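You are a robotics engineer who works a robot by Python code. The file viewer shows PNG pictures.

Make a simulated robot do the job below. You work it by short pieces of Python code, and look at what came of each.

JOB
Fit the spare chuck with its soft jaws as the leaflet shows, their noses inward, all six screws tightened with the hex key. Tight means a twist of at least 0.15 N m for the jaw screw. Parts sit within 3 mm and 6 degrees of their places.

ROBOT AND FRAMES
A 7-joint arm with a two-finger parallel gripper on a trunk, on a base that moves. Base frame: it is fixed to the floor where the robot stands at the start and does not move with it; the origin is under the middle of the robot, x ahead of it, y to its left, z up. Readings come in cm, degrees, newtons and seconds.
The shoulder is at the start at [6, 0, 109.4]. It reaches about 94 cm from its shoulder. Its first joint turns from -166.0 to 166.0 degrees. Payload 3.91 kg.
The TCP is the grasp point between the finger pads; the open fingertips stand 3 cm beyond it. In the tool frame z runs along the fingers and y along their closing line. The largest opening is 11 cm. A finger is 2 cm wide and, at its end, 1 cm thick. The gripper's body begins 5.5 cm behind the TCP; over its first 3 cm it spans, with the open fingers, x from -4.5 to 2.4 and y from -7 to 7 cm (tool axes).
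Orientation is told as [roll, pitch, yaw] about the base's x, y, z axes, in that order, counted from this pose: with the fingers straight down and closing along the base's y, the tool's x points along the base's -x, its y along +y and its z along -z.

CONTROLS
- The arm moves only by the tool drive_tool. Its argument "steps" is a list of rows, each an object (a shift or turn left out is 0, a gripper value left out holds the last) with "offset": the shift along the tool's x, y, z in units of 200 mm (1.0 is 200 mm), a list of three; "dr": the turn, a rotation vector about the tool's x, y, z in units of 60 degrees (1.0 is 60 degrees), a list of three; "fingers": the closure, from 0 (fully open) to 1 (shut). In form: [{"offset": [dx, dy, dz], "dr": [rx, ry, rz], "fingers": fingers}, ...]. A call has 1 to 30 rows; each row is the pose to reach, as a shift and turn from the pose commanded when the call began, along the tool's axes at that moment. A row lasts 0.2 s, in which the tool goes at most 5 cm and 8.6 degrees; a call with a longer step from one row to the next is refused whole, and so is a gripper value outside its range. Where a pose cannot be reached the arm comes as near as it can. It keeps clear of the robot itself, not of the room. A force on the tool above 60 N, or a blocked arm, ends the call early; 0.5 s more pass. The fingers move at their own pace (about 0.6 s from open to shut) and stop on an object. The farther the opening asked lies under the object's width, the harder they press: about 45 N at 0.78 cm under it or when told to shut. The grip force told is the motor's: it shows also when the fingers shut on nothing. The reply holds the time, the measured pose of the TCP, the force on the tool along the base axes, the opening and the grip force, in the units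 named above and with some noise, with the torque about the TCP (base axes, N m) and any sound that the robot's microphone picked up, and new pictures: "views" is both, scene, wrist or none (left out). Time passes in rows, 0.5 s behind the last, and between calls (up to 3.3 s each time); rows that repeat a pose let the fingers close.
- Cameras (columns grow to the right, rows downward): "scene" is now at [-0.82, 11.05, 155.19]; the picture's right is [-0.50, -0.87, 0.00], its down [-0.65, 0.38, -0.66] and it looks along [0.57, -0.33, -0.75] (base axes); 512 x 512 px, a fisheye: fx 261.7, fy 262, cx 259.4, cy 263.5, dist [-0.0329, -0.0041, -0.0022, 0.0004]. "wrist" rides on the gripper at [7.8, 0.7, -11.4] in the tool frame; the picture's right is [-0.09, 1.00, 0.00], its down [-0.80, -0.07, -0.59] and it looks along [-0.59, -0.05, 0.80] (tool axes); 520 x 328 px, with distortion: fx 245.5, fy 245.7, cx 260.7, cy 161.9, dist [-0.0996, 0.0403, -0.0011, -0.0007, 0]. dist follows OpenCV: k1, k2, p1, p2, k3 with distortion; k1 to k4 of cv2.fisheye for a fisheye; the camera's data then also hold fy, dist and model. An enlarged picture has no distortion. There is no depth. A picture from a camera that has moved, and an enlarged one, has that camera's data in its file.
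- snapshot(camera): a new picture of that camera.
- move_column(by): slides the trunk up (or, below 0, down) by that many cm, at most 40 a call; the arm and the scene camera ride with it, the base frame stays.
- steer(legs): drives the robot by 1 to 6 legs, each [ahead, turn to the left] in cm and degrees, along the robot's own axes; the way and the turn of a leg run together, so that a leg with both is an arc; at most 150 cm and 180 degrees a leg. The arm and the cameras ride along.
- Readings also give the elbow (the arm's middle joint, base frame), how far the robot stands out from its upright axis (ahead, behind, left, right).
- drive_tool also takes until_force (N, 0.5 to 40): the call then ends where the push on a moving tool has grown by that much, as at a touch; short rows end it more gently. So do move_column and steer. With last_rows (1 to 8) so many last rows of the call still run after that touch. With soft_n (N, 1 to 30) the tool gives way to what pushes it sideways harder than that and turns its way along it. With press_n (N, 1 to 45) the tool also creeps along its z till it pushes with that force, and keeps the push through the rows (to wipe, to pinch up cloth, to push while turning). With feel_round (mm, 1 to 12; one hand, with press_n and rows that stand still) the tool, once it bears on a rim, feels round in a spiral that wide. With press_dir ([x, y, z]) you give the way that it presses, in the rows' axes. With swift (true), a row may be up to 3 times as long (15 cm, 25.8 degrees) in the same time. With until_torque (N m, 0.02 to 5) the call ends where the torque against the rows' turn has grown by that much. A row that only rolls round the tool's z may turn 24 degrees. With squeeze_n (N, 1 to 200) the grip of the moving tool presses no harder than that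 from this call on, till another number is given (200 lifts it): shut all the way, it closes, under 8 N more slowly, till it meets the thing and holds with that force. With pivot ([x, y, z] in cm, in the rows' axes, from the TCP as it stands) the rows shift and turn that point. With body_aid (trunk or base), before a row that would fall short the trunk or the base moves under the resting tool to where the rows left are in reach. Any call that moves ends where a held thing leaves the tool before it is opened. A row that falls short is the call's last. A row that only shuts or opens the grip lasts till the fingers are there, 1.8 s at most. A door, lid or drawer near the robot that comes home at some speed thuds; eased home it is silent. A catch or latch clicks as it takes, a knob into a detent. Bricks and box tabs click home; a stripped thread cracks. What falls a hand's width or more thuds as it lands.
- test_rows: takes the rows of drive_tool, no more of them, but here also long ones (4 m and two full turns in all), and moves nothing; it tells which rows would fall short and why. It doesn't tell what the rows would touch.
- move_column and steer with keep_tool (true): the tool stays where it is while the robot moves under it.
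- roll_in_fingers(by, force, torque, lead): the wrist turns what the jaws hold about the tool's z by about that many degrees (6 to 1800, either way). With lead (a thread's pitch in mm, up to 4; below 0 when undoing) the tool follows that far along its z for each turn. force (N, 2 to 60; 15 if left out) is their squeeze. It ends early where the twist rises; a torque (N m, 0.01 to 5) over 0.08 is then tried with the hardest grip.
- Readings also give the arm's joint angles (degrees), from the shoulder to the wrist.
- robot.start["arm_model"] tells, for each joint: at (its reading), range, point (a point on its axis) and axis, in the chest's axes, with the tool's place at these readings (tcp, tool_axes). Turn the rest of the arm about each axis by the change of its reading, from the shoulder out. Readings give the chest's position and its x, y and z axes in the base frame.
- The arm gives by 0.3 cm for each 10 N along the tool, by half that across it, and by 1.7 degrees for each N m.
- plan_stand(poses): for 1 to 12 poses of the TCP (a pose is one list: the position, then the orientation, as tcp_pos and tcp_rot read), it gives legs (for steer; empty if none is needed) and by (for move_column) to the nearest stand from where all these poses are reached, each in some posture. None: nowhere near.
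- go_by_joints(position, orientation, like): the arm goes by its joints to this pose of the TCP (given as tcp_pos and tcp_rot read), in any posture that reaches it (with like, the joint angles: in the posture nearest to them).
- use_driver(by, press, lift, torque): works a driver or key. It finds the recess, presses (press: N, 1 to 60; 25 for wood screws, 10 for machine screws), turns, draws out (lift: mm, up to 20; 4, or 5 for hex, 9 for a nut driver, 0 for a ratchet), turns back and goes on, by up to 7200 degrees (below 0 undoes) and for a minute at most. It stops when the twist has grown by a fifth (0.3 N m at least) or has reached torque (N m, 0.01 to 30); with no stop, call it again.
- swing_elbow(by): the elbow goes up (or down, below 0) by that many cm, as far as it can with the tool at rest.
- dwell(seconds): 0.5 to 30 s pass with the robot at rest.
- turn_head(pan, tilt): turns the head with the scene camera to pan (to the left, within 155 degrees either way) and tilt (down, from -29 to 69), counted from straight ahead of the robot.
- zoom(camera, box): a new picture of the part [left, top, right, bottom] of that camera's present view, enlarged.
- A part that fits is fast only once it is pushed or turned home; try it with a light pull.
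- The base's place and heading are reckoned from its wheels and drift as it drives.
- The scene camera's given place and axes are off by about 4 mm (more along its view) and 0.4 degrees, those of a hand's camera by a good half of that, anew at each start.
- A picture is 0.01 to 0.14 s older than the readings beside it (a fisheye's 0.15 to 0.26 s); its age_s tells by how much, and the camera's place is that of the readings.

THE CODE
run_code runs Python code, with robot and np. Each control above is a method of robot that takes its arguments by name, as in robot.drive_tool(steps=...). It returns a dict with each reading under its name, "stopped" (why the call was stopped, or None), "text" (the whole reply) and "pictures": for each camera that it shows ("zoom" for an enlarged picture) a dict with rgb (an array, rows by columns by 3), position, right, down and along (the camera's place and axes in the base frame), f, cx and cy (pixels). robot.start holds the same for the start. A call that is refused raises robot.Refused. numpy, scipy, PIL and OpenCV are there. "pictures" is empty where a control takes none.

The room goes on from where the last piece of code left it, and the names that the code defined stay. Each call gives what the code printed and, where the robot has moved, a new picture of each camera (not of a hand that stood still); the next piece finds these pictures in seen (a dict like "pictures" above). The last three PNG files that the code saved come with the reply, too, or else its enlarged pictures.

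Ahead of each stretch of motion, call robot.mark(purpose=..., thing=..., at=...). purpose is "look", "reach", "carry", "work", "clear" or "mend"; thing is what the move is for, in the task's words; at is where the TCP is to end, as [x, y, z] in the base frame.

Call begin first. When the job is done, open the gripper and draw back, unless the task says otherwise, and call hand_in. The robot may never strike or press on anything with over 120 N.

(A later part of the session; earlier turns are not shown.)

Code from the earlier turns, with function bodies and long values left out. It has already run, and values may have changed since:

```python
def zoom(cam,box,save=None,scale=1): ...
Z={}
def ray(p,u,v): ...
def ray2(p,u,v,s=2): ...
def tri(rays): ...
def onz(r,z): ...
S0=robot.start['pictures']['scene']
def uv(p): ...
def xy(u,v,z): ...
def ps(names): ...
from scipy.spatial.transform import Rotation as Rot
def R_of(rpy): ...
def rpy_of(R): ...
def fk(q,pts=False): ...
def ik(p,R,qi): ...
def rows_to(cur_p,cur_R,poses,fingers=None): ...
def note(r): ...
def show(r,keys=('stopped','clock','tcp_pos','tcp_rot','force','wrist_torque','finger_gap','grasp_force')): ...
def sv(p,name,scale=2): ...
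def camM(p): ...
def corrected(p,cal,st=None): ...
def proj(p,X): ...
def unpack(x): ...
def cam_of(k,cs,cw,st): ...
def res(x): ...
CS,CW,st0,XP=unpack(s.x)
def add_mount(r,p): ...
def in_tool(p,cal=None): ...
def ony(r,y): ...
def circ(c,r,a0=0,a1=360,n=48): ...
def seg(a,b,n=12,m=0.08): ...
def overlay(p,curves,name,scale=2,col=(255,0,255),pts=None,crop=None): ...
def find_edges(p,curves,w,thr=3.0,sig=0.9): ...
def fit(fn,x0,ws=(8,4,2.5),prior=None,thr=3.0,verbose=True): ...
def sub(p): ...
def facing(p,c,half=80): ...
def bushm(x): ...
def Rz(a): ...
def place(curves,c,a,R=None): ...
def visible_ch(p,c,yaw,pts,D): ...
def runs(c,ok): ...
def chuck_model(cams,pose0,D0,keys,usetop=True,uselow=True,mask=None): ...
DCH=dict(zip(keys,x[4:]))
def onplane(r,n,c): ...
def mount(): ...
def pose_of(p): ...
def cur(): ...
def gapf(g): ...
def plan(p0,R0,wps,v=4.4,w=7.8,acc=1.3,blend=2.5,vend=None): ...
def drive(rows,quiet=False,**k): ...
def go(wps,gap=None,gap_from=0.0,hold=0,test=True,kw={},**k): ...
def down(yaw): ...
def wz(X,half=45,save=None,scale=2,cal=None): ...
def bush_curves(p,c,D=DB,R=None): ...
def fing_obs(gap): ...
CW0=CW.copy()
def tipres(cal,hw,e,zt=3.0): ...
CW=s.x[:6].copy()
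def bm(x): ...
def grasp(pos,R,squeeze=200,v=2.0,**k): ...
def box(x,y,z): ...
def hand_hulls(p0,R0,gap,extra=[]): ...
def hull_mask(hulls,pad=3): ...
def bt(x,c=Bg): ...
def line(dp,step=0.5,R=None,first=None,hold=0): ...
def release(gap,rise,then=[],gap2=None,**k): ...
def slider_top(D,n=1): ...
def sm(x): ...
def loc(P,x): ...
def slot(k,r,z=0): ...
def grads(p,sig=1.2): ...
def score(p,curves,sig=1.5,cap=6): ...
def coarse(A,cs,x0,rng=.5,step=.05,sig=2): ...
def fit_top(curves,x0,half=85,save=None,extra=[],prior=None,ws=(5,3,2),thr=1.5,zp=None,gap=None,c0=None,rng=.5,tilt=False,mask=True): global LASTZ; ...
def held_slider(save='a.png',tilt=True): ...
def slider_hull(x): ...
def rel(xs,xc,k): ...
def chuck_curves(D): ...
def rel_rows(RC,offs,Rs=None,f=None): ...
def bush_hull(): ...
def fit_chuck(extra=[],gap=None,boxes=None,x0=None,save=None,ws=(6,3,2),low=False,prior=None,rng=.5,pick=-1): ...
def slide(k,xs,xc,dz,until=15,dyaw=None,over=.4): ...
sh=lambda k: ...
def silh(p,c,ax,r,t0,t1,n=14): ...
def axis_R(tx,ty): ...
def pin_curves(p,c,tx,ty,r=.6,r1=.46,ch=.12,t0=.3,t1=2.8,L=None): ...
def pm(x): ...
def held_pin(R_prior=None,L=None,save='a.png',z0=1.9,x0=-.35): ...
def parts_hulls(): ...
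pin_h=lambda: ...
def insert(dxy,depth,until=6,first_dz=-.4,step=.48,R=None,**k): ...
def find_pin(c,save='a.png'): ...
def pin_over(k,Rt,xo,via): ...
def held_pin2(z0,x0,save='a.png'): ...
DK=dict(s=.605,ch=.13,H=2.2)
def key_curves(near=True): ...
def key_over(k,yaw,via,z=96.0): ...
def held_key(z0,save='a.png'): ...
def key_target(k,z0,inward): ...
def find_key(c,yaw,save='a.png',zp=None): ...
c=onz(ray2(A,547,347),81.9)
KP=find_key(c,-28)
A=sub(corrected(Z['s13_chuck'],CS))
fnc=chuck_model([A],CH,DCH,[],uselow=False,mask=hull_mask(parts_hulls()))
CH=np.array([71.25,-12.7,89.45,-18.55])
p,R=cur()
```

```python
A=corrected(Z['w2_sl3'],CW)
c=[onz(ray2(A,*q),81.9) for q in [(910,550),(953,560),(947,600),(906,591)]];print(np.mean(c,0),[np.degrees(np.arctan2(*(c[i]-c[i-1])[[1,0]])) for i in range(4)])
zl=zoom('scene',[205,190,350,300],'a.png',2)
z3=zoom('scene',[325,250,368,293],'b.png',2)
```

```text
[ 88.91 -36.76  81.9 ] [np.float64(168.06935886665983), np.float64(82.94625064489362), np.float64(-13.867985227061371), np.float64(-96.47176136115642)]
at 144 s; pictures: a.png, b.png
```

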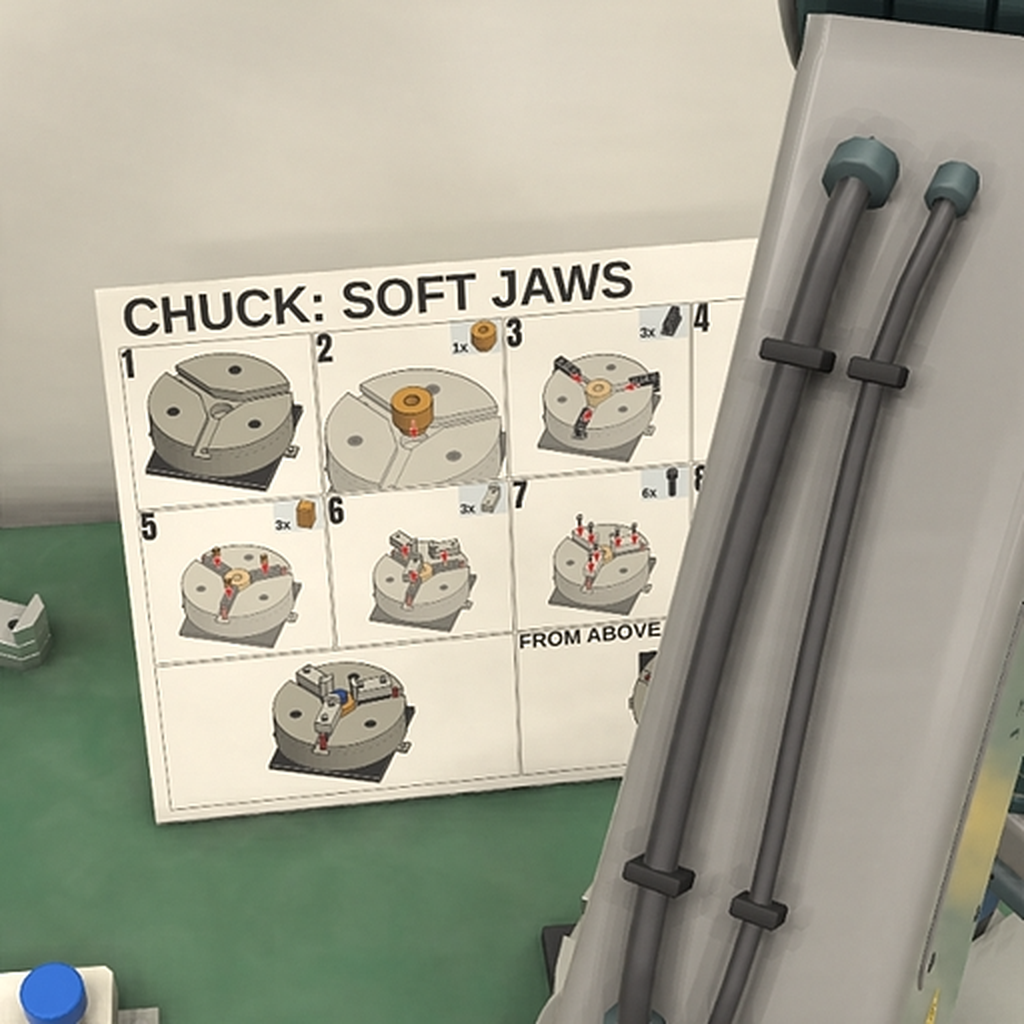

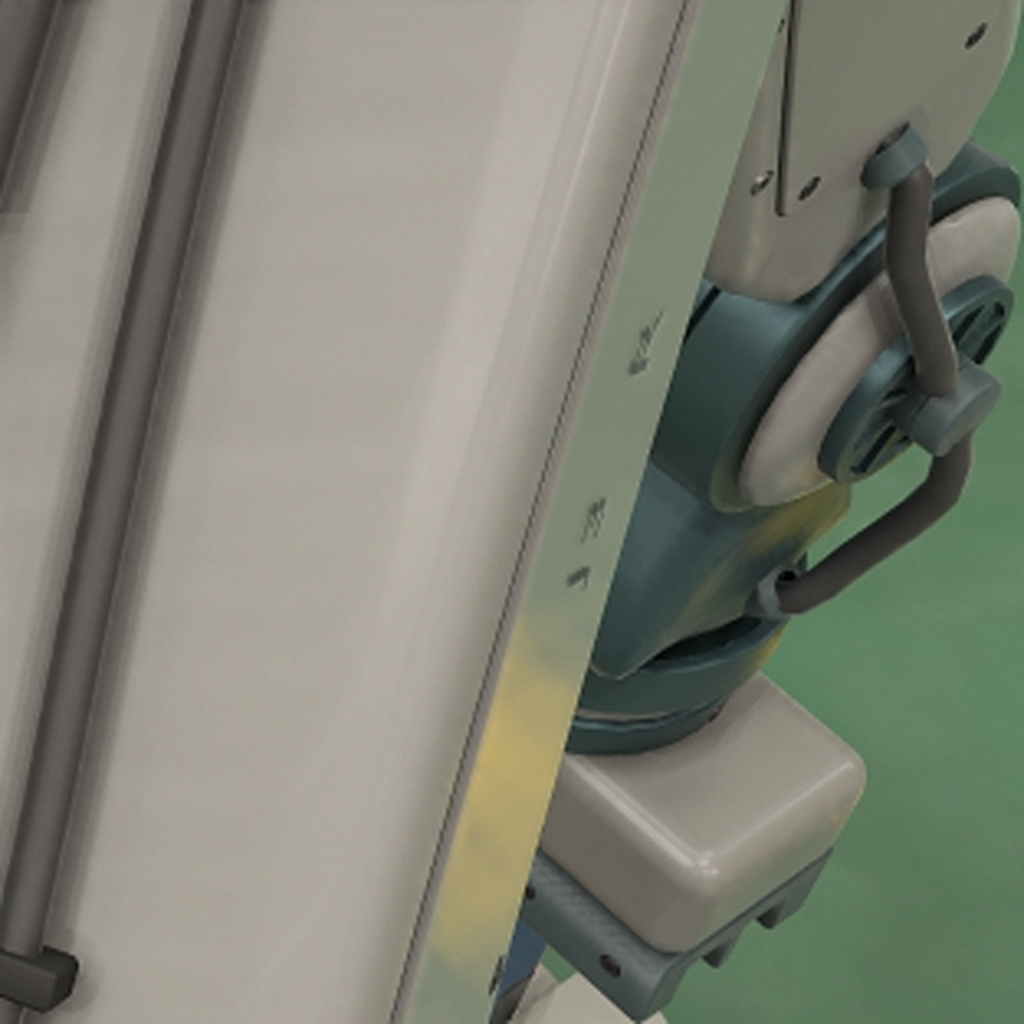

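```python
BR=tri([ray2(cam_of('s_chuck',CS,CW0,st0),716,170),ray2(corrected(Z['s3_chuck'],CS),603,30),ray2(corrected(Z['w2_leaf'],CW),250,-2)])
BL=tri([ray2(corrected(Z['s6_l'],CS),708,498),ray2(corrected(zl,CS),157,823),ray2(cam_of('s_l1',CS,CW0,st0),843,491)])
TL=tri([ray2(corrected(zl,CS),96,290),ray(corrected(dict(position=S0['position'],right=S0['right'],down=S0['down'],along=S0['along'],f=1078.4,cx=591.0,cy=609.1),CS,st0),26,143)])
print(BR,BL,TL);BR,BL,TL=BR[0],BL[0],TL[0];TR=BR+TL-BL
s_,t_=np.meshgrid(np.linspace(0,1,90),np.linspace(0,1,60));s_=s_.reshape(-1,1);t_=t_.reshape(-1,1)
LEAF=BL+(BR-BL)*s_+(TL-BL)*t_
back=(TL-BL)*[1,1,0]*1.6
LEAF=np.r_[LEAF]
for B_ in (BL,BR): LEAF=np.r_[LEAF,B_+(TL-BL)*t_*.8+(back-(TL-BL)*.8)*t_*s_]
HB=[((-1,1),(-4,4),(-5.5,3)),((-4.5,2.4),(-7.2,7.2),(-12.5,-5.5)),((-5,5),(-5,5),(-26,-12)),((2,10.5),(-1.5,2.9),(-15,-10))]
def clearance(p,R,pts=None,boxes=HB):
    L=((LEAF if pts is None else pts)-p)@R;o=[]
    for b in boxes:
        b=np.array(b);o.append(np.linalg.norm(np.maximum(np.maximum(b[:,0]-L,L-b[:,1]),0),axis=1).min())
    return np.array(o)
for y in (-10,80,-100,170): print(y,clearance(np.array([88.9,-36.6,84.4]),down(y)),clearance(np.array([88.9,-36.6,89]),down(y)))
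jf=np.array([117.6,16.2,84]) 
for y in (-133,47): print(y,clearance(jf,down(y)))
```

```text
(array([ 88.38, -29.63,  79.98]), [0.05516002212696144, 0.19270431948782774, 0.15935379388162876]) (array([100.42,  10.94,  79.78]), [0.07841160082354826, 0.2045444212374868, 0.1262388438584038]) (array([114.75,   6.76, 106.14]), [0.2411260102291407, 0.241126010229142])
-10 [2.46 0.   2.35 7.99] [ 2.48  1.71  4.5  10.03]
80 [5.11 1.28 2.35 9.07] [ 5.11  1.28  4.5  10.16]
-100 [5.11 3.37 2.35 3.05] [5.11 3.37 4.5  5.31]
170 [2.46 1.28 2.35 3.91] [2.48 3.54 4.5  3.91]
-133 [ 7.17  2.76  3.84 10.61]
47 [7.17 4.81 3.84 0.  ]
at 144 s; pictures: none, as the robot has not moved
```

```python
def path_clear(wps,rise=0,**k):
    p0,R0=cur();poses,u=plan(p0,R0,([(p0+[0,0,rise],R0)] if rise else [])+wps,**k)
    c=np.array([clearance(*q) for q in poses]);print('leaflet clearance',c.min(0));return c.min()
K3=np.array([88.95,-36.6,82.03]);Rt=down(-100)
w=[((85,-36,96),Rt),(K3+[0,0,5],Rt)]
robot.mark(purpose='reach',thing='brass key 3',at=[K3[0],K3[1],84.4])
if path_clear(w,4,blend=4)>2:
    r=release(2.8,4,w,blend=4)
    p,R=cur();print(p,rpy_of(R))
    KP=find_key(K3,-100)
```

```text
leaflet clearance [5.1  3.36 3.52 4.3 ]
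t 147.5 p [89.14, -36.55, 87.08] [0.3, 0.3, -99.7] F [-0.4, -0.9, 1.0] T [-0.02, 0.03, -0.03] gap 2.78 0.0 q [45.5, 63.5, -22.9, 75.7, 29.4, 46.7, 29.3] ["joints allow a turn about the tool's z of: [160.0, -250.0]"]
[ 89.02 -36.69  87.14] [  0.26   0.33 -99.73]
fit [89.0, -36.626, -103.854] sd [0.002, 0.002, 0.31] n 60 60 med 0.18
at 147 s; pictures: scene, wrist, a.png
```

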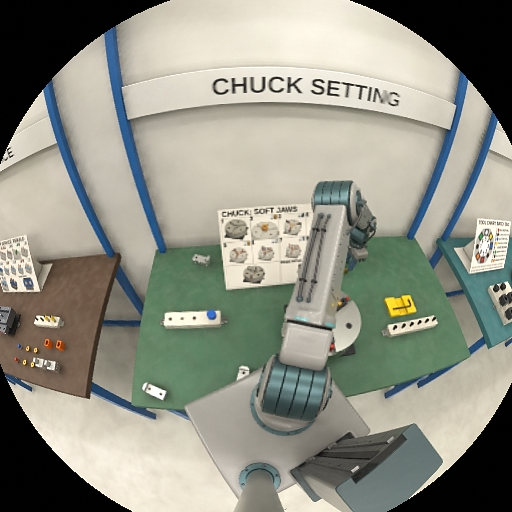

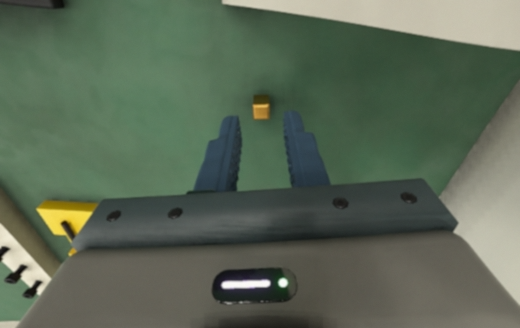

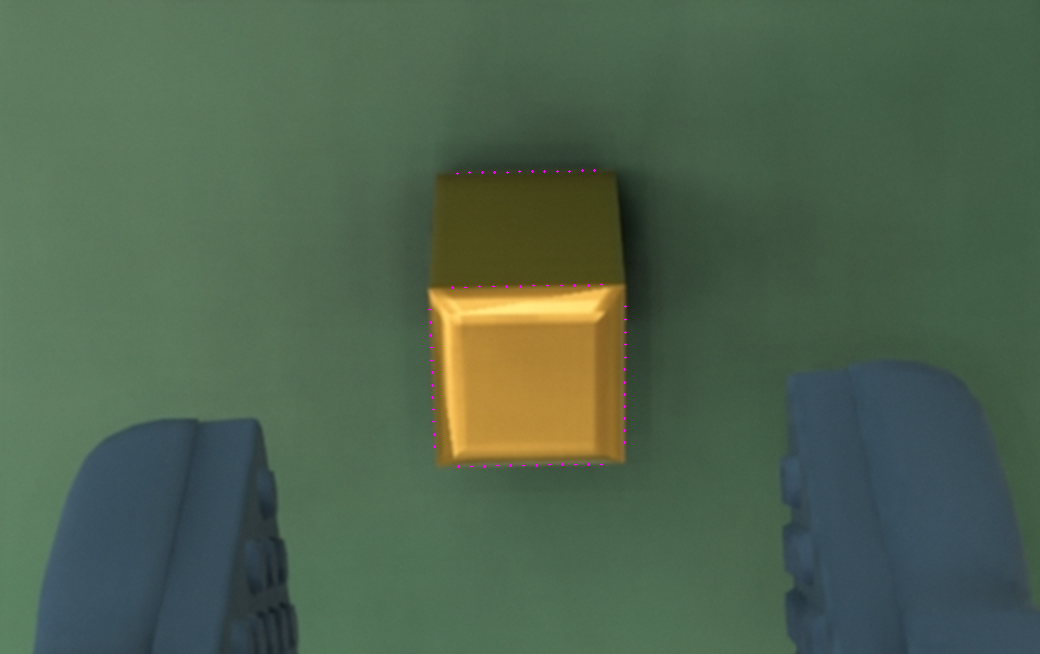

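```python
print(clearance(KP[:3]+[0,0,2.4],down(KP[3])))
r=grasp(KP[:3]+[0,0,2.38],down(KP[3]))
p,R=cur();print(p,rpy_of(R),'key in tool',R.T@(KP[:3]-p))
CH=np.array([71.25,-12.9,89.45,-18.6])
via=lambda p,e:[(p+[-1.5,0,7],down(-104)),(p+[-7,5,13.5],down(-110)),(e+[.5,-3,2],down(CH[3]-120+4))]
e=slot(0,6.4);e[2]=96.2
if 1.0<r['finger_gap']<1.3 and path_clear(via(p,e)+[(e,down(CH[3]-120))],blend=3)>2:
    key_over(0,CH[3]-120,via,z=96.2)
    d,dy=key_target(0,2.45,False)
```

```text
[5.37 3.84 2.18 2.62]
t 149.0 p [88.95, -36.48, 84.17] [-0.2, 0.2, -104.1] F [0.6, 0.5, 0.5] T [0.01, -0.02, 0.01] gap 1.04 44.6 q [45.3, 66.6, -23.2, 74.9, 30.9, 44.9, 33.0] ['mean force: [0.16, -0.19, 0.06]', "joints allow a turn about the tool's z of: [150.0, -260.0]"]
[ 88.85 -36.56  84.2 ] [  -0.31    0.06 -104.  ] key in tool [-0.03  0.17  2.17]
leaflet clearance [5.4  3.88 2.56 3.05]
t 152.2 p [76.04, -8.44, 96.26] [0.1, 0.2, -138.5] F [-0.2, -0.1, -0.6] T [-0.02, 0.01, 0.03] gap 1.04 45.3 q [16.7, 26.6, -32.5, 139.6, 39.8, 22.2, 61.6] ["joints allow a turn about the tool's z of: [140.0, -340.0]"]
[76.08 -8.33 96.21] [   0.03   -0.09 -138.53]
fit [-0.075, -0.024, 2.2, 0.588] sd [0.022, 0.007, 0.038, 0.548] n 57 58 med 0.33
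fit [71.146, -12.692, 89.404, -18.632] sd [0.003, 0.003, 0.007, 0.027] n 400 400 med 0.17
fit [76.016, -8.482, 90.833, 41.41] sd [0.004, 0.004, 0.01, 0.135] n 86 103 med 0.11
in slot frame [ 6.44 -0.06  1.43] yaw 0.04
move [ 0.01 -0.12 -0.98] turn -0.6468625156318808
at 152 s; pictures: scene, wrist, a.png, b.png
```

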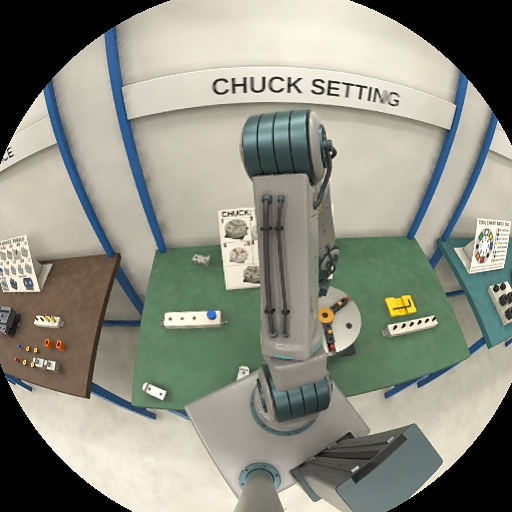

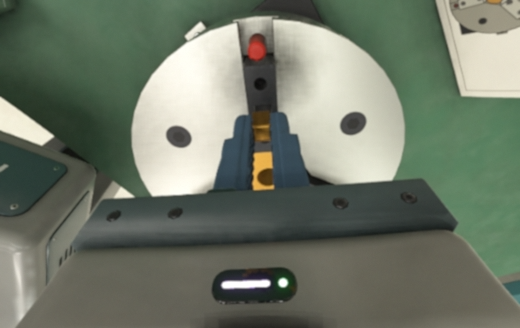

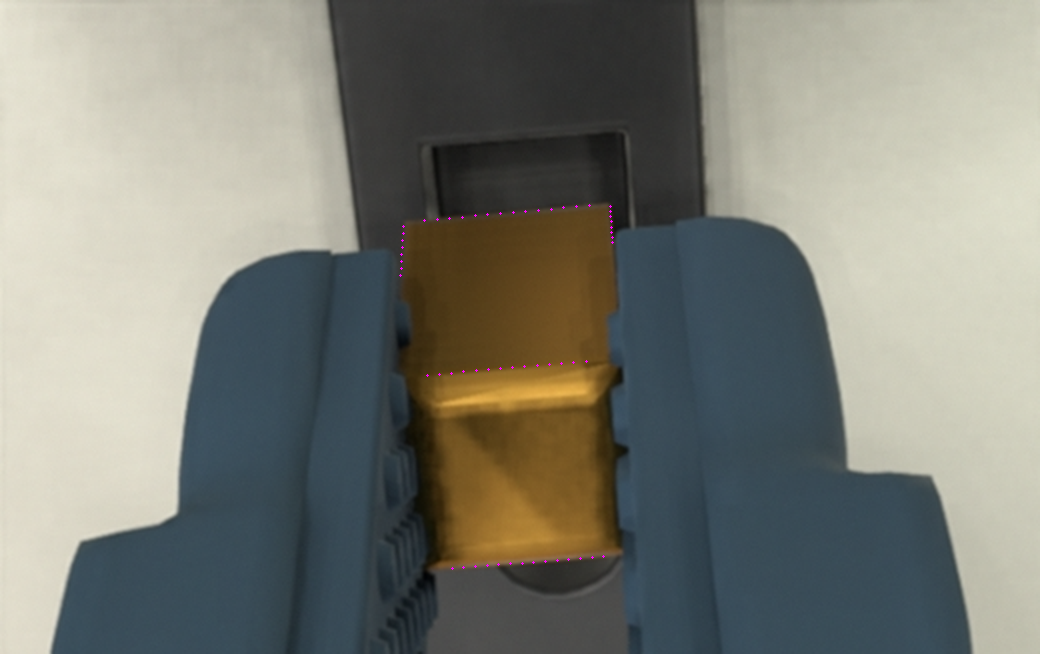

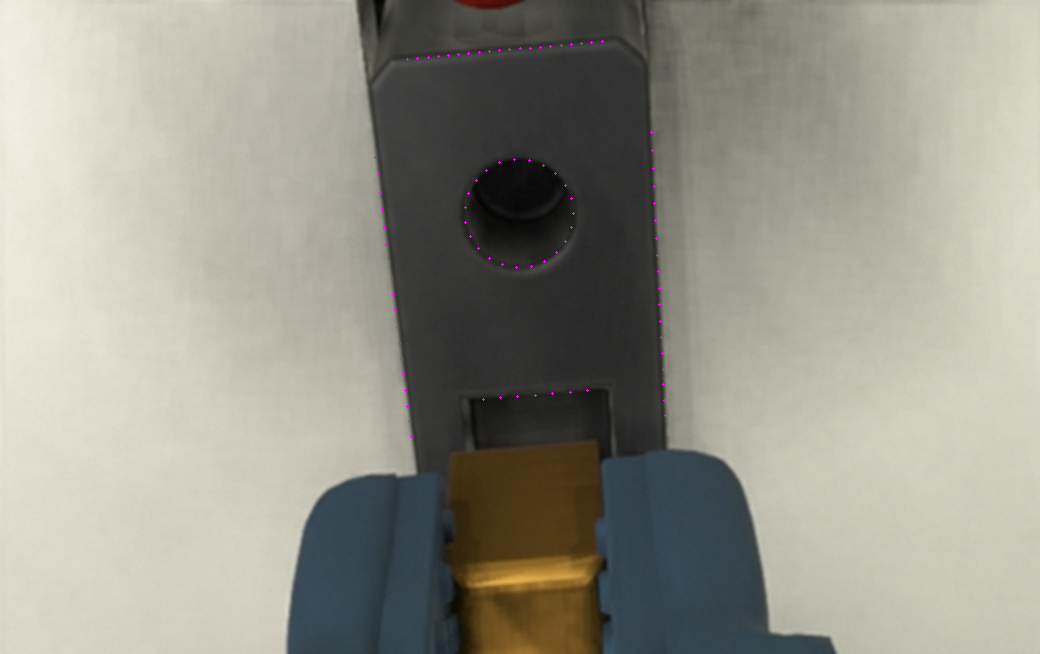

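```python
r=insert((.03,-.10),2.5,until=6,first_dz=-0.3,step=.35)
p,R=cur();wz(p+R@np.array([0,0,3.5]),50,'a.png');
sv(Z['jf_side'],'b.png')
```

```text
t 153.7 p [76.19, -8.72, 95.3] [0.1, 0.2, -138.5] F [0.5, 0.4, 0.7] T [0.06, 0.01, -0.01] gap 1.04 45.0 q [18.9, 28.0, -30.2, 139.2, 41.9, 20.9, 59.5] ["joints allow a turn about the tool's z of: [140.0, -340.0]", "stopped in row 5: the force on the tool changed by as much as was asked; the commanded pose now lies on the row's line, as far along as the tool got"]
went [ 0.16 -0.43 -1.09] at [76.24 -8.76 95.12] [   0.04    0.04 -138.43]
at 154 s; pictures: scene, wrist, a.png, b.png
```

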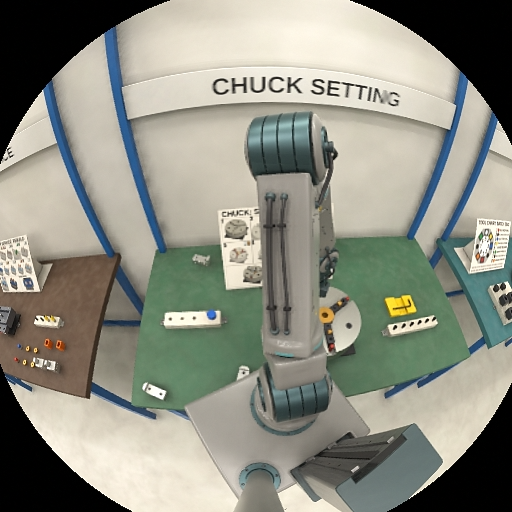

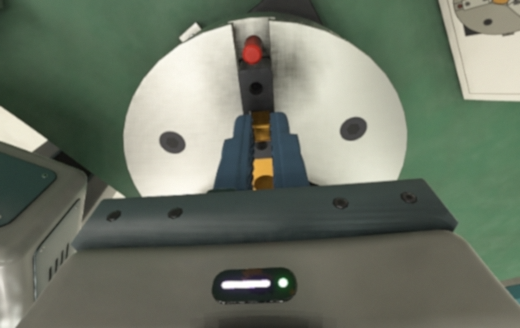

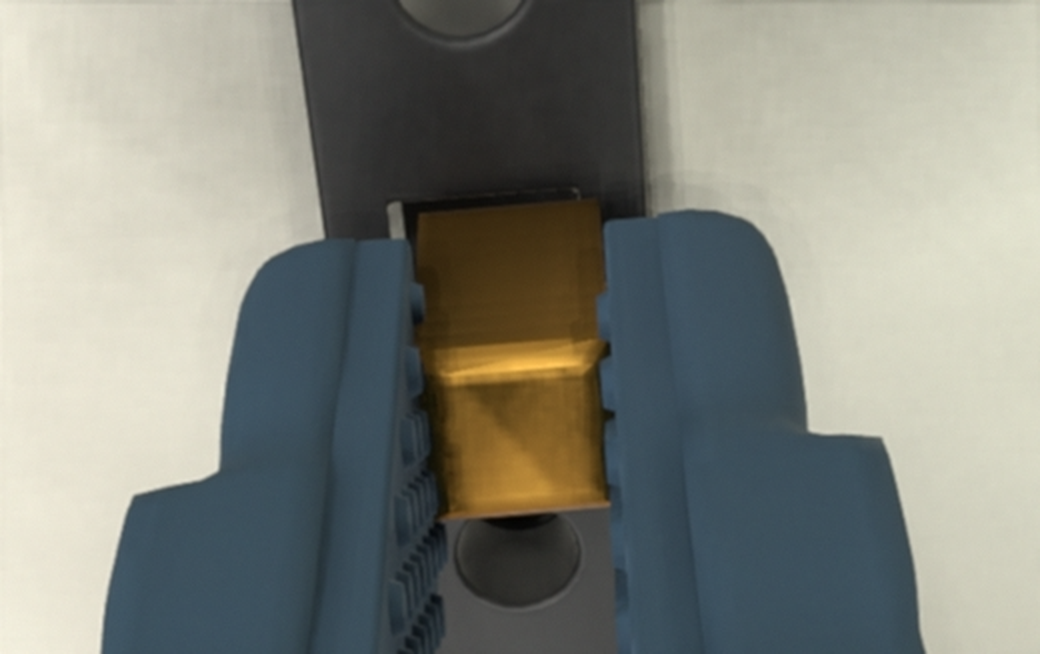

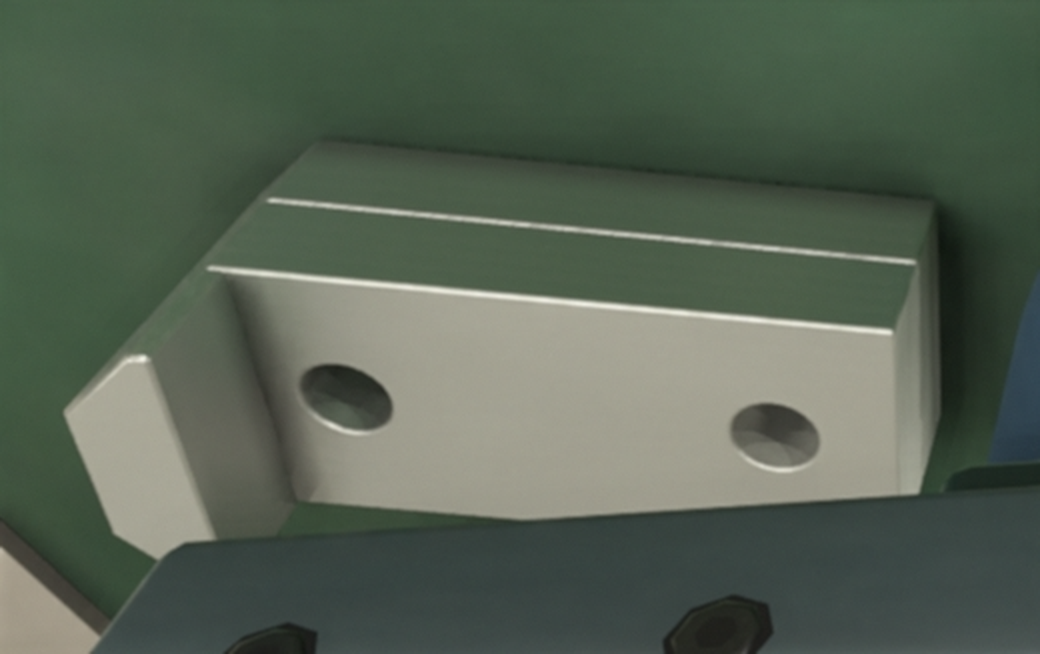

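```python
d,dy=key_target(0,2.2,False)
p0,R0=cur();print(R0.T@d)
robot.mark(purpose='mend',thing='brass key',at=[76.1,-8.6,94.2])
d[2]=0;up=np.array([0,0,.25])
offs=[up,up+d,up+d]+[up+d-[0,0,.3*(i+1)] for i in range(6)]
r=drive(rel_rows(R0,offs),until_force=6)
p,R=cur();print(p-p0,p);wz(p+R@np.array([0,0,3.5]),50,'a.png');
```

```text
fit [-0.056, -0.028, 2.167, 0.271] sd [0.018, 0.006, 0.032, 0.444] n 57 58 med 0.41
fit [71.163, -12.89, 89.261, -18.549] sd [0.003, 0.003, 0.007, 0.027] n 382 382 med 0.18
fit [76.031, -8.678, 90.696, 41.377] sd [0.005, 0.005, 0.013, 0.169] n 72 94 med 0.12
in slot frame [ 6.44 -0.07  1.43] yaw -0.07
move [-0.16  0.09 -0.06] turn -0.46678962855187933
[-0.05 -0.17  0.06]
t 156.1 p [76.1, -8.53, 94.13] [0.2, 0.3, -138.4] F [-0.2, -0.1, 1.1] T [0.0, 0.02, -0.01] gap 1.04 44.8 q [21.6, 29.3, -27.2, 139.6, 44.5, 18.8, 56.9] ["joints allow a turn about the tool's z of: [140.0, -340.0]", "stopped in row 9: the force on the tool changed by as much as was asked; the commanded pose now lies on the row's line, as far along as the tool got"]
[-0.08  0.3  -0.83] [76.17 -8.46 94.3 ]
at 156 s; pictures: scene, wrist, b.png, a.png
```

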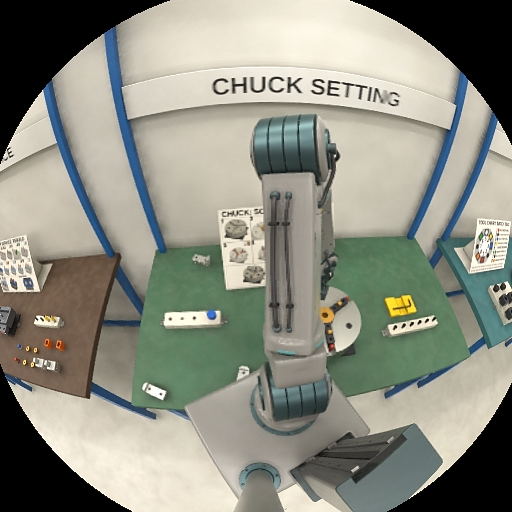

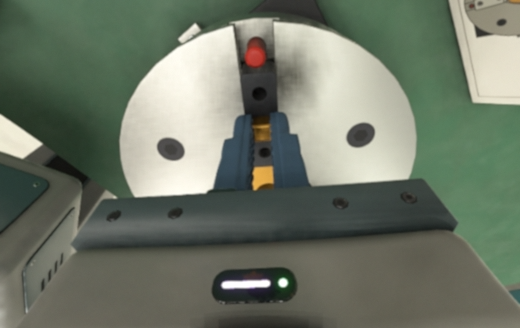

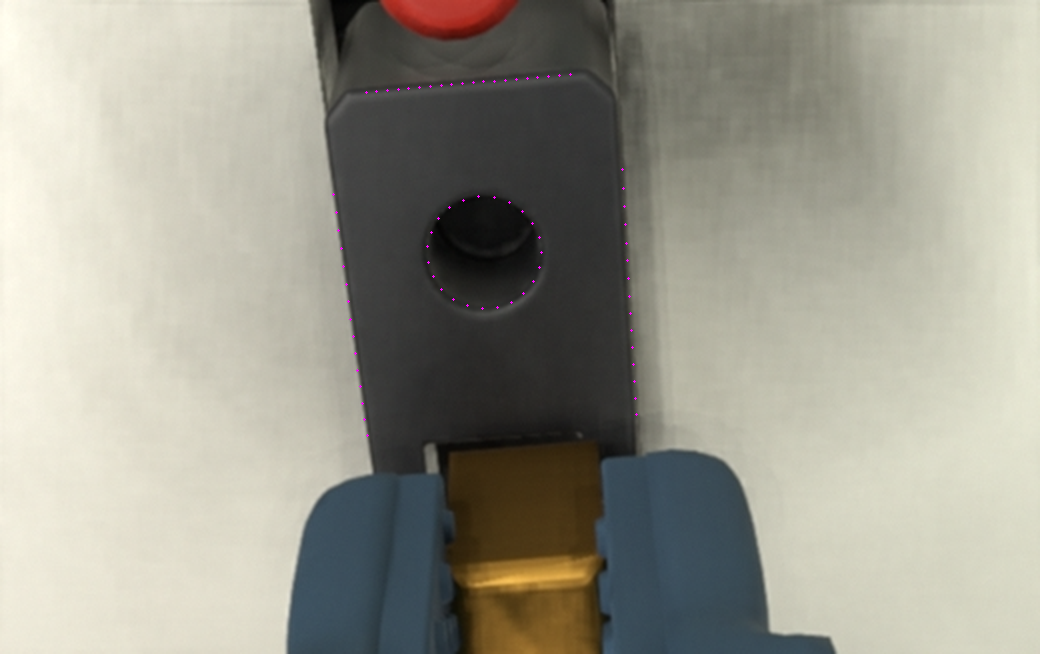

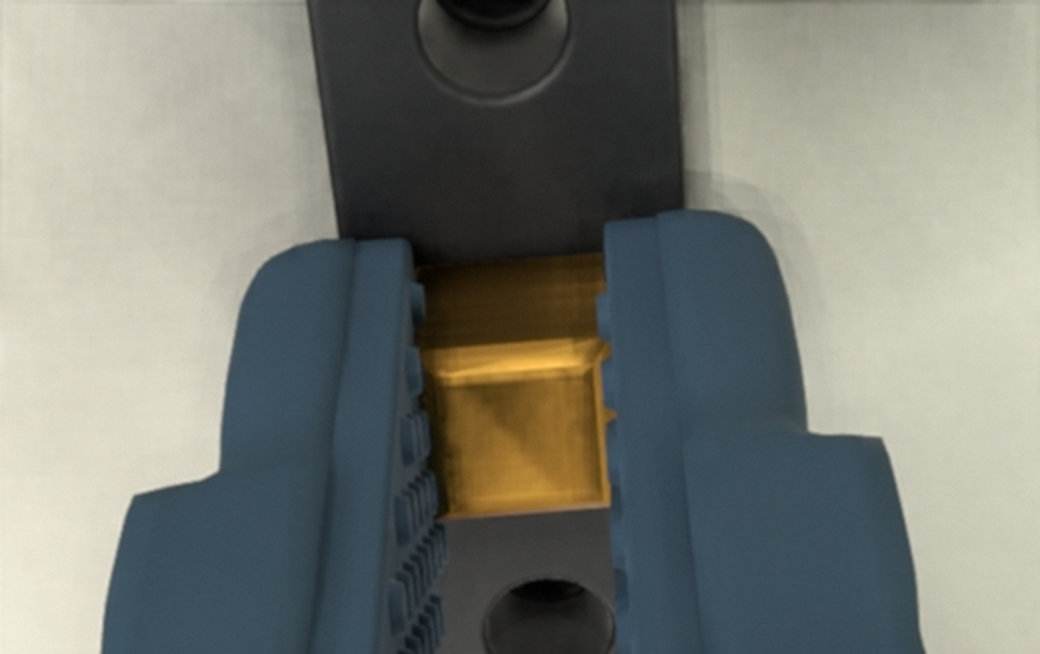

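```python
A=corrected(Z['jf_side'],CW)
for zz in (82.0,82.1,82.2,82.3):
    a,b=onz(ray2(A,346,399),zz),onz(ray2(A,775,438),zz);print(zz,a,b,np.linalg.norm(a-b))
zz=82.2;a,b=onz(ray2(A,346,399),zz),onz(ray2(A,775,438),zz);JF=np.r_[(a+b)/2,np.degrees(np.arctan2(*(a-b)[[1,0]]))];print(JF)
for q in [(208,267),(893,330),(232,275),(297,500),(897,492)]: print(q,loc(onz(ray2(A,*q),zz),JF))
n=Rz(JF[3])@np.array([0,1.,0]);W=loc(onz(ray2(A,600,308),zz),JF)[1];print(W)
for q in [(268,200),(915,262),(319,141),(934,202),(128,357),(150,357)]: print(q,loc(onplane(ray2(A,*q),n,JF[:3]+n*W),JF))
zt_=loc(onplane(ray2(A,150,357),n,JF[:3]+n*W),JF)[2]
for q in [(64,411),(113,534)]: print(q,loc(onz(ray2(A,*q),zz+zt_),JF))
for q in [(300,385),(393,412)]: print(q,loc(onz(ray2(A,*q),zz),JF))
print(clearance(JF[:3]+[0,0,1.6],down(JF[3])))
```

```text
82.0 [116.51  14.27  82.  ] [119.44  17.58  82.  ] 4.42034783344701
82.1 [116.48  14.38  82.1 ] [119.39  17.66  82.1 ] 4.388081291163579
82.2 [116.45  14.49  82.2 ] [119.34  17.75  82.2 ] 4.355814748880137
82.3 [116.43  14.6   82.3 ] [119.29  17.84  82.3 ] 4.3235482065967
[ 117.9    16.12   82.2  -131.56]
(208, 267) [ 3.15 -1.57  0.  ]
(893, 330) [-3.44 -1.61  0.  ]
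(232, 275) [ 2.94 -1.5   0.  ]
(297, 500) [3.01 1.54 0.  ]
(897, 492) [-3.43  0.62  0.  ]
-1.5297013132817034
(268, 200) [ 3.19 -1.53 -1.23]
(915, 262) [-3.42 -1.53 -1.26]
(319, 141) [ 3.21 -1.53 -2.38]
(934, 202) [-3.41 -1.53 -2.4 ]
(128, 357) [ 3.19 -1.53  1.34]
(150, 357) [ 3.01 -1.53  1.31]
(64, 411) [ 3.99 -0.75  1.31]
(113, 534) [4.01 0.87 1.31]
(300, 385) [ 2.61 -0.14  0.  ]
(393, 412) [1.73 0.12 0.  ]
[ 7.26  3.    4.03 10.73]
at 156 s; pictures: none, as the robot has not moved
```

```python
DJ=dict(W=1.57,a=3.47,st=3.03,rh=.45,tip=4.05,tw=.8,sx=3.22,hn=1.35,H=2.4)
def jaw_top(D,nose=True):
    W,a,st,hn=D['W'],D['a'],D['st'],D['hn']
    c=[seg((-a,W,0),(st,W,0),36,.04),seg((-a,-W,0),(st,-W,0),36,.04),seg((-a,-W,0),(-a,W,0),20),circ((2.2,0,0),D['rh'],n=28),circ((-2.2,0,0),D['rh'],n=28)]
    if nose: c+=[seg((st,-W,hn),(st,W,hn),14),seg((D['tip'],-D['tw'],hn),(D['tip'],D['tw'],hn),10),seg((D['tip'],D['tw'],hn),(D['sx'],W,hn),8,.15),seg((D['tip'],-D['tw'],hn),(D['sx'],-W,hn),8,.15)]
    return c
def jaw_hull(x): return place([box((-3.55,3.3),(-1.65,1.65),(.05,-2.45)),np.r_[box((2.95,3.3),(-1.65,1.65),(1.4,-2.45)),box((4.1,),(-.85,.85),(1.4,-2.45))]],x[:3],x[3])
Rt=down(JF[3]);c=JF[:3].copy();c[:2]=[117.95,15.97]
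w=[((88,12,99),down(-135)),((104,23,96),Rt),(c+[-1,1,9.5],Rt),(c+[0,0,5.8],Rt)]
robot.mark(purpose='reach',thing='soft jaw 1',at=[c[0],c[1],83.7])
if path_clear(w,4,blend=4)>2:
    r=release(2.8,4,w,gap2=5.0,blend=4)
    p,R=cur();print(p,rpy_of(R))
    xj=fit_top(jaw_top(DJ),[*c,JF[3]],85,'a.png',rng=.6)
    Z['s14_chuck']=zoom('scene',[283,278,368,363],'b.png',2)
```

```text
leaflet clearance [ 7.13  3.88  3.91 11.21]
t 160.7 p [117.85, 15.53, 87.85] [0.1, 0.2, -131.9] F [0.7, -0.5, -1.2] T [0.03, -0.01, -0.02] gap 4.97 0.1 q [-10.3, 71.8, -31.2, 58.3, 35.5, 57.9, 117.9] ["joints allow a turn about the tool's z of: [60.0, -330.0]"]
[117.88  15.64  87.86] [   0.15    0.15 -131.98]
fit [117.79, 16.132, 82.195, -131.545] sd [0.007, 0.005, 0.018, 0.106] n 173 188 med 0.55
at 161 s; pictures: scene, wrist, a.png, b.png
```

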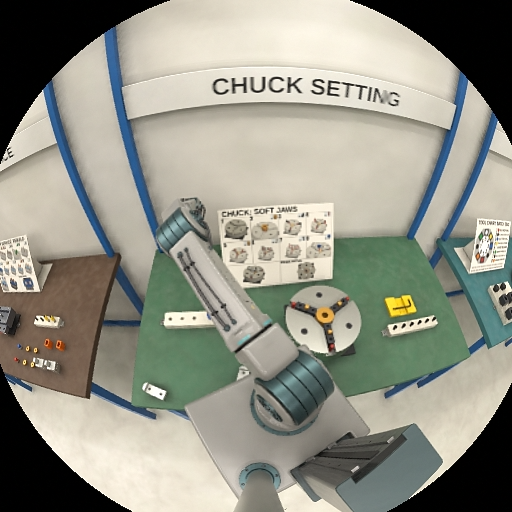

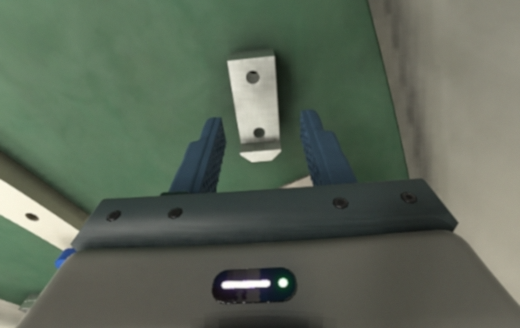

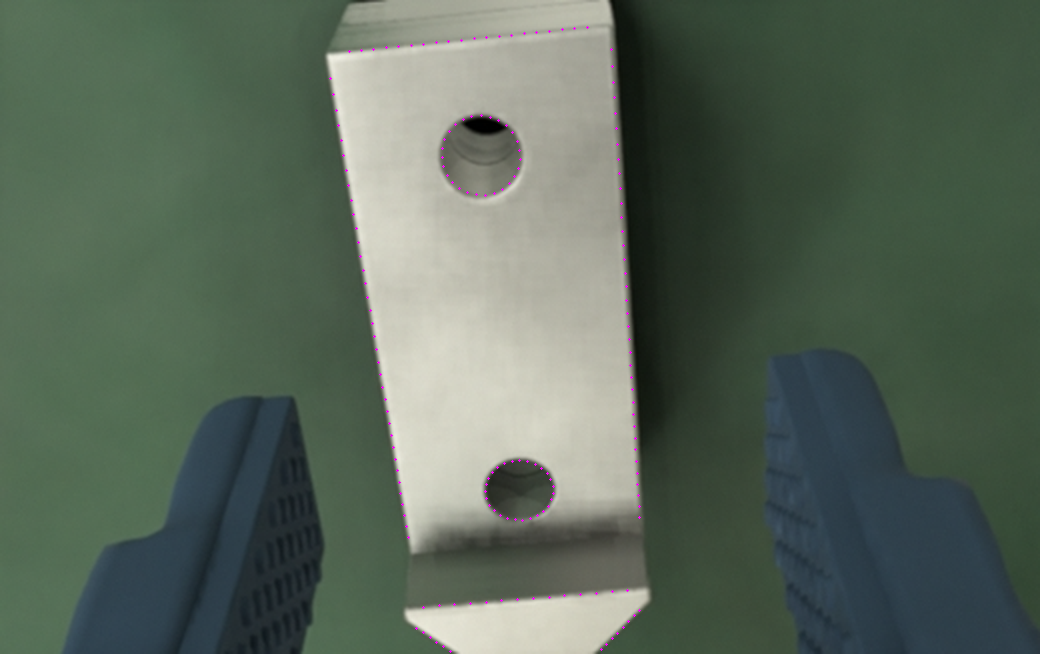

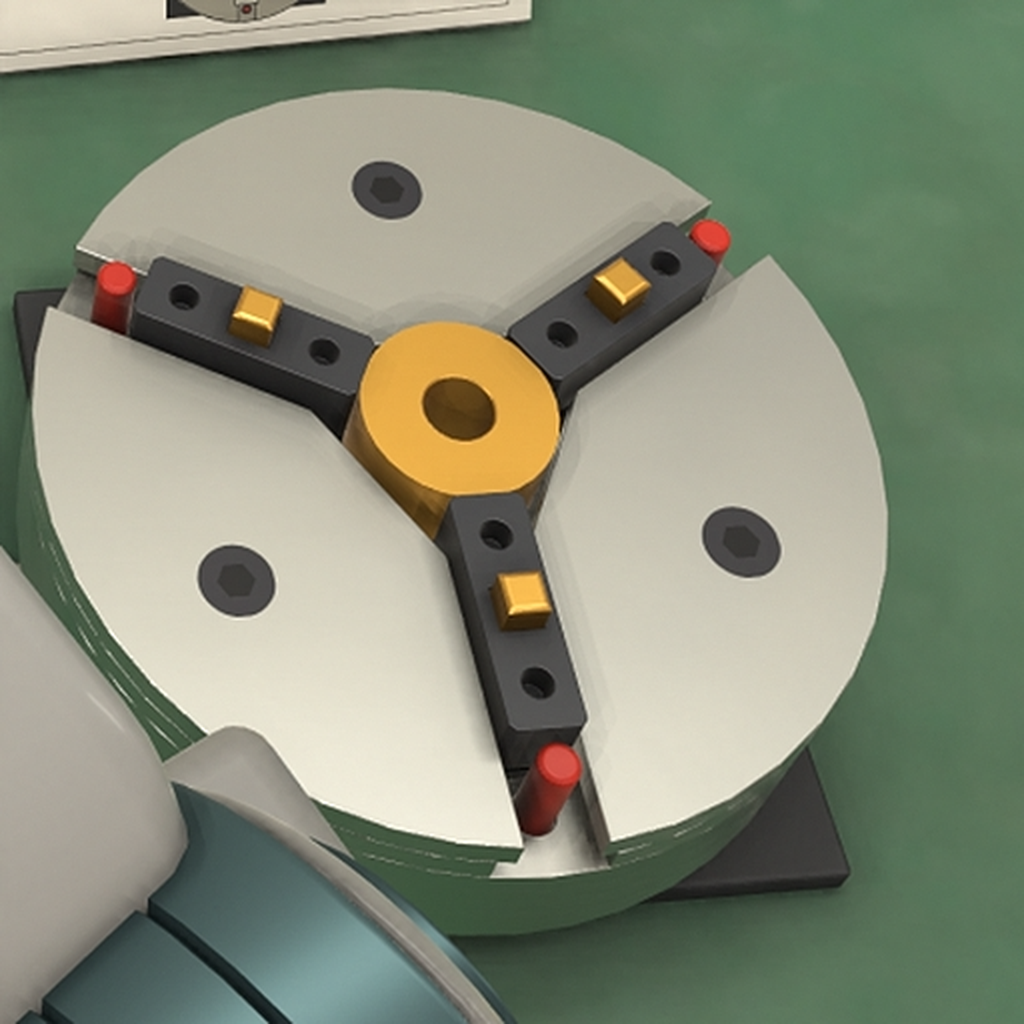

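```python
A=corrected(LASTZ,CW);keys=['W','a','rh','st']
def jm(x):
    D=dict(DJ);D.update(zip(keys,x[4:]));return [(A,place(jaw_top(D)[:6],x[:3],x[3]))]
x=fit(jm,np.r_[xj,[DJ[k] for k in keys]],ws=(4,2));DJ.update(zip(keys,x[4:]));xj=x[:4]
def held_jaw(z0=1.4,save='a.png',tilt=False):
    p,R=cur();c=p+R@np.array([0,0,z0])
    x=fit_top(jaw_top(DJ),[*c,rpy_of(R)[2]],110,save,c0=p+R@np.array([0,0,z0]),gap=3.5,tilt=tilt,rng=.3)
    print('in tool',R.T@(x[:3]-p),round((x[3]-rpy_of(R)[2]+180)%360-180,2));return x
SL={0:(6.44,-.06),1:(6.36,-.06),2:(6.38,.07)}
def jaw_target(k,z0=1.4):
    xj=held_jaw(z0,tilt=True);p,R=cur()
    xc=fit_chuck(parts_hulls()+jaw_hull(xj)+JAWS,save='b.png',pick=-1)
    a=xc[3]+60+120*k;t=xc[:3]+Rz(a)@np.array([*SL[k],2.45])
    Rj=Rz(xj[3])@Rot.from_euler('xy',xj[4:6],degrees=True).as_matrix()
    b=xj[:3]+R@np.array([0,0,2.4]);d=t-b;dy=(a+180-xj[3]+180)%360-180
    print('move',d,'turn',dy);return d,dy
JAWS=[]
r=grasp(xj[:3]+[0,0,1.4],down(xj[3]))
p,R=cur();print(p,rpy_of(R))
e=slot(0,6.44);e[2]=96.35;Rt=down(CH[3]-120)
w=[(p+[-.5,1,7],R),((104,23,96),R),((88,10,99),Rt),(e+[1.5,2,1.8],Rt),(e,Rt)]
if 2.9<r['finger_gap']<3.3 and path_clear(w,blend=3)>2:
    robot.mark(purpose='carry',thing='soft jaw 1',at=[e[0],e[1],94.7])
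    r=go(w,blend=3,hold=2)
    p,R=cur();print(p,rpy_of(R))
    d,dy=jaw_target(0)
```

```text
fit [117.755, 16.098, 82.06, -131.595, 1.598, 3.48, 0.465, 3.07] sd [0.013, 0.011, 0.038, 0.066, 0.004, 0.01, 0.004, 0.013] n 162 162 med 0.17
t 162.9 p [117.74, 16.06, 83.56] [-0.3, 0.1, -131.3] F [-0.9, -0.7, -0.6] T [0.01, -0.03, -0.01] gap 3.2 44.6 q [-9.7, 76.4, -29.9, 55.5, 36.1, 55.9, 118.1] ['mean force: [-0.12, 0.07, 0.35]', "joints allow a turn about the tool's z of: [60.0, -330.0]"]
[117.88  16.17  83.56] [  -0.26    0.04 -131.33]
leaflet clearance [ 7.39  3.21  4.17 10.9 ]
t 167.2 p [75.95, -8.57, 96.34] [0.4, -0.1, -138.7] F [-0.1, -0.3, -1.6] T [0.0, 0.0, -0.02] gap 3.2 45.2 q [17.3, 26.0, -32.1, 139.9, 38.6, 21.6, 62.5] ['mean force: [-0.19, 0.21, -1.02]', "joints allow a turn about the tool's z of: [140.0, -340.0]"]
[75.92 -8.63 96.41] [   0.35   -0.25 -138.67]
fit [75.806, -8.724, 95.021, -138.677, 0.429, 0.161] sd [0.013, 0.01, 0.031, 0.101, 0.753, 0.324] n 110 112 med 0.28
in tool [-0.14 -0.02  1.39] -0.01
fit [71.214, -12.835, 89.465, -18.576] sd [0.003, 0.003, 0.007, 0.026] n 405 405 med 0.17
move [ 0.28  0.12 -0.71] turn 0.10032751894232206
at 167 s; pictures: scene, wrist, a.png, b.png
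```

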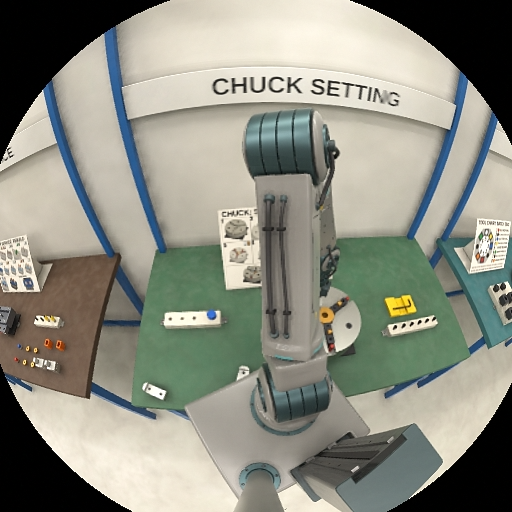

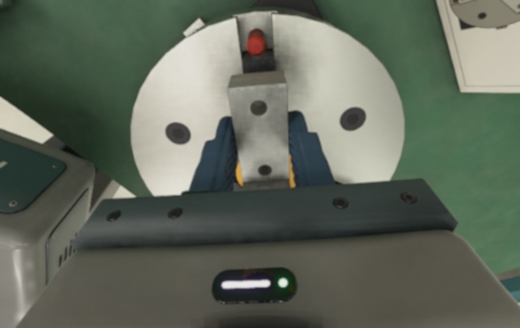

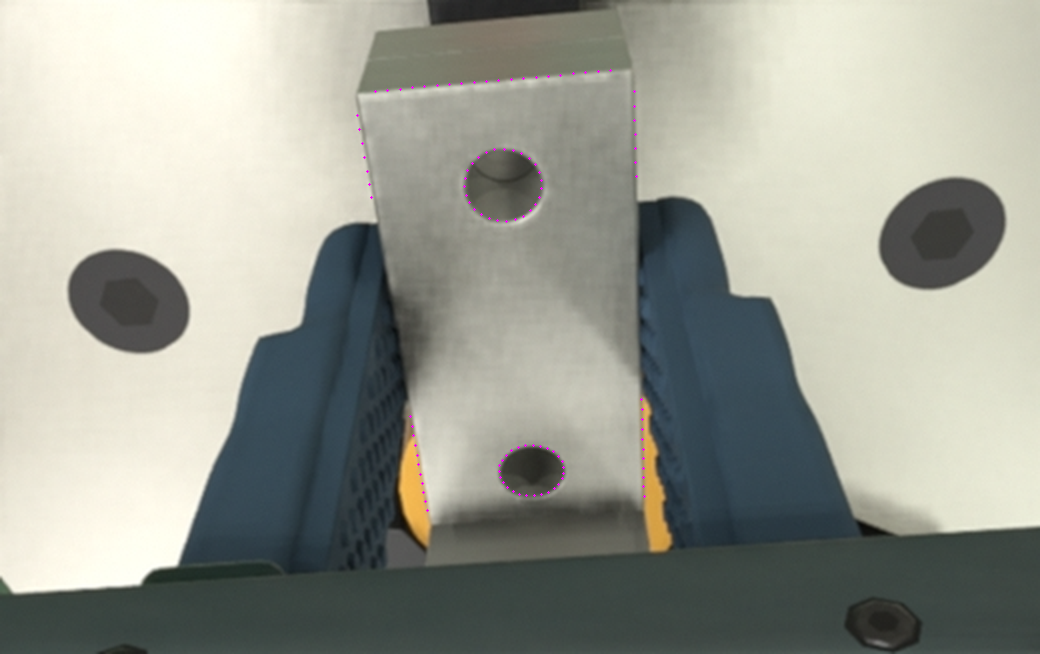

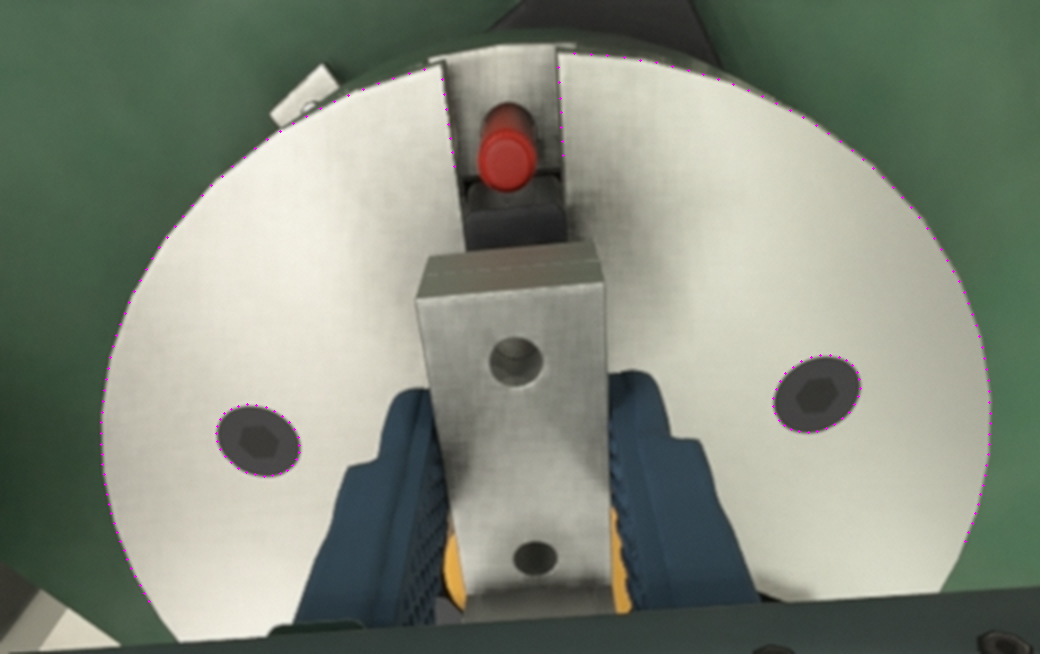

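```python
p0,R0=cur()
r=drive(rel_rows(R0,[np.array([d[0],d[1],-.2]),np.array([d[0],d[1],-.4])]))
d,dy=jaw_target(0)
r=insert(d[:2],-d[2]+1.0+.45,until=7,first_dz=0,step=.3)
xj=held_jaw(tilt=True,save='a.png');xc=fit_chuck(parts_hulls()+jaw_hull(xj));rel(xj,xc,0)
```

```text
t 167.9 p [76.14, -8.54, 95.97] [0.4, -0.1, -138.7] F [0.2, -0.6, -2.4] T [-0.01, -0.02, 0.0] gap 3.2 44.6 q [17.5, 26.7, -31.2, 139.6, 39.4, 21.3, 62.4] ["joints allow a turn about the tool's z of: [140.0, -340.0]"]
fit [76.027, -8.696, 94.582, -138.821, 0.034, 0.101] sd [0.018, 0.012, 0.04, 0.113, 0.753, 0.367] n 112 112 med 0.25
in tool [-0.14 -0.02  1.39] -0.11
fit [71.083, -12.95, 89.403, -18.642] sd [0.003, 0.003, 0.007, 0.027] n 391 391 med 0.17
move [-0.07 -0.03 -0.33] turn 0.17893790551556776
t 169.8 p [76.1, -8.43, 94.61] [0.4, -0.1, -138.7] F [-1.2, -0.5, -1.2] T [0.04, -0.01, -0.01] gap 3.2 44.8 q [20.6, 28.4, -27.8, 139.8, 42.4, 19.0, 59.5] ["joints allow a turn about the tool's z of: [140.0, -340.0]", "stopped in row 7: the force on the tool changed by as much as was asked; the commanded pose now lies on the row's line, as far along as the tool got"]
went [-0.    0.24 -1.29] at [76.14 -8.37 94.68] [   0.3    -0.24 -138.72]
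fit [75.991, -8.473, 93.224, -138.647, -0.164, -0.451] sd [0.013, 0.01, 0.03, 0.09, 0.762, 0.324] n 111 111 med 0.22
in tool [-0.18 -0.03  1.46] 0.08
fit [71.178, -12.765, 89.433, -18.603] sd [0.003, 0.003, 0.007, 0.027] n 369 369 med 0.19
in slot frame [6.45 0.04 3.79] yaw -0.04
at 170 s; pictures: scene, wrist, b.png, a.png
```

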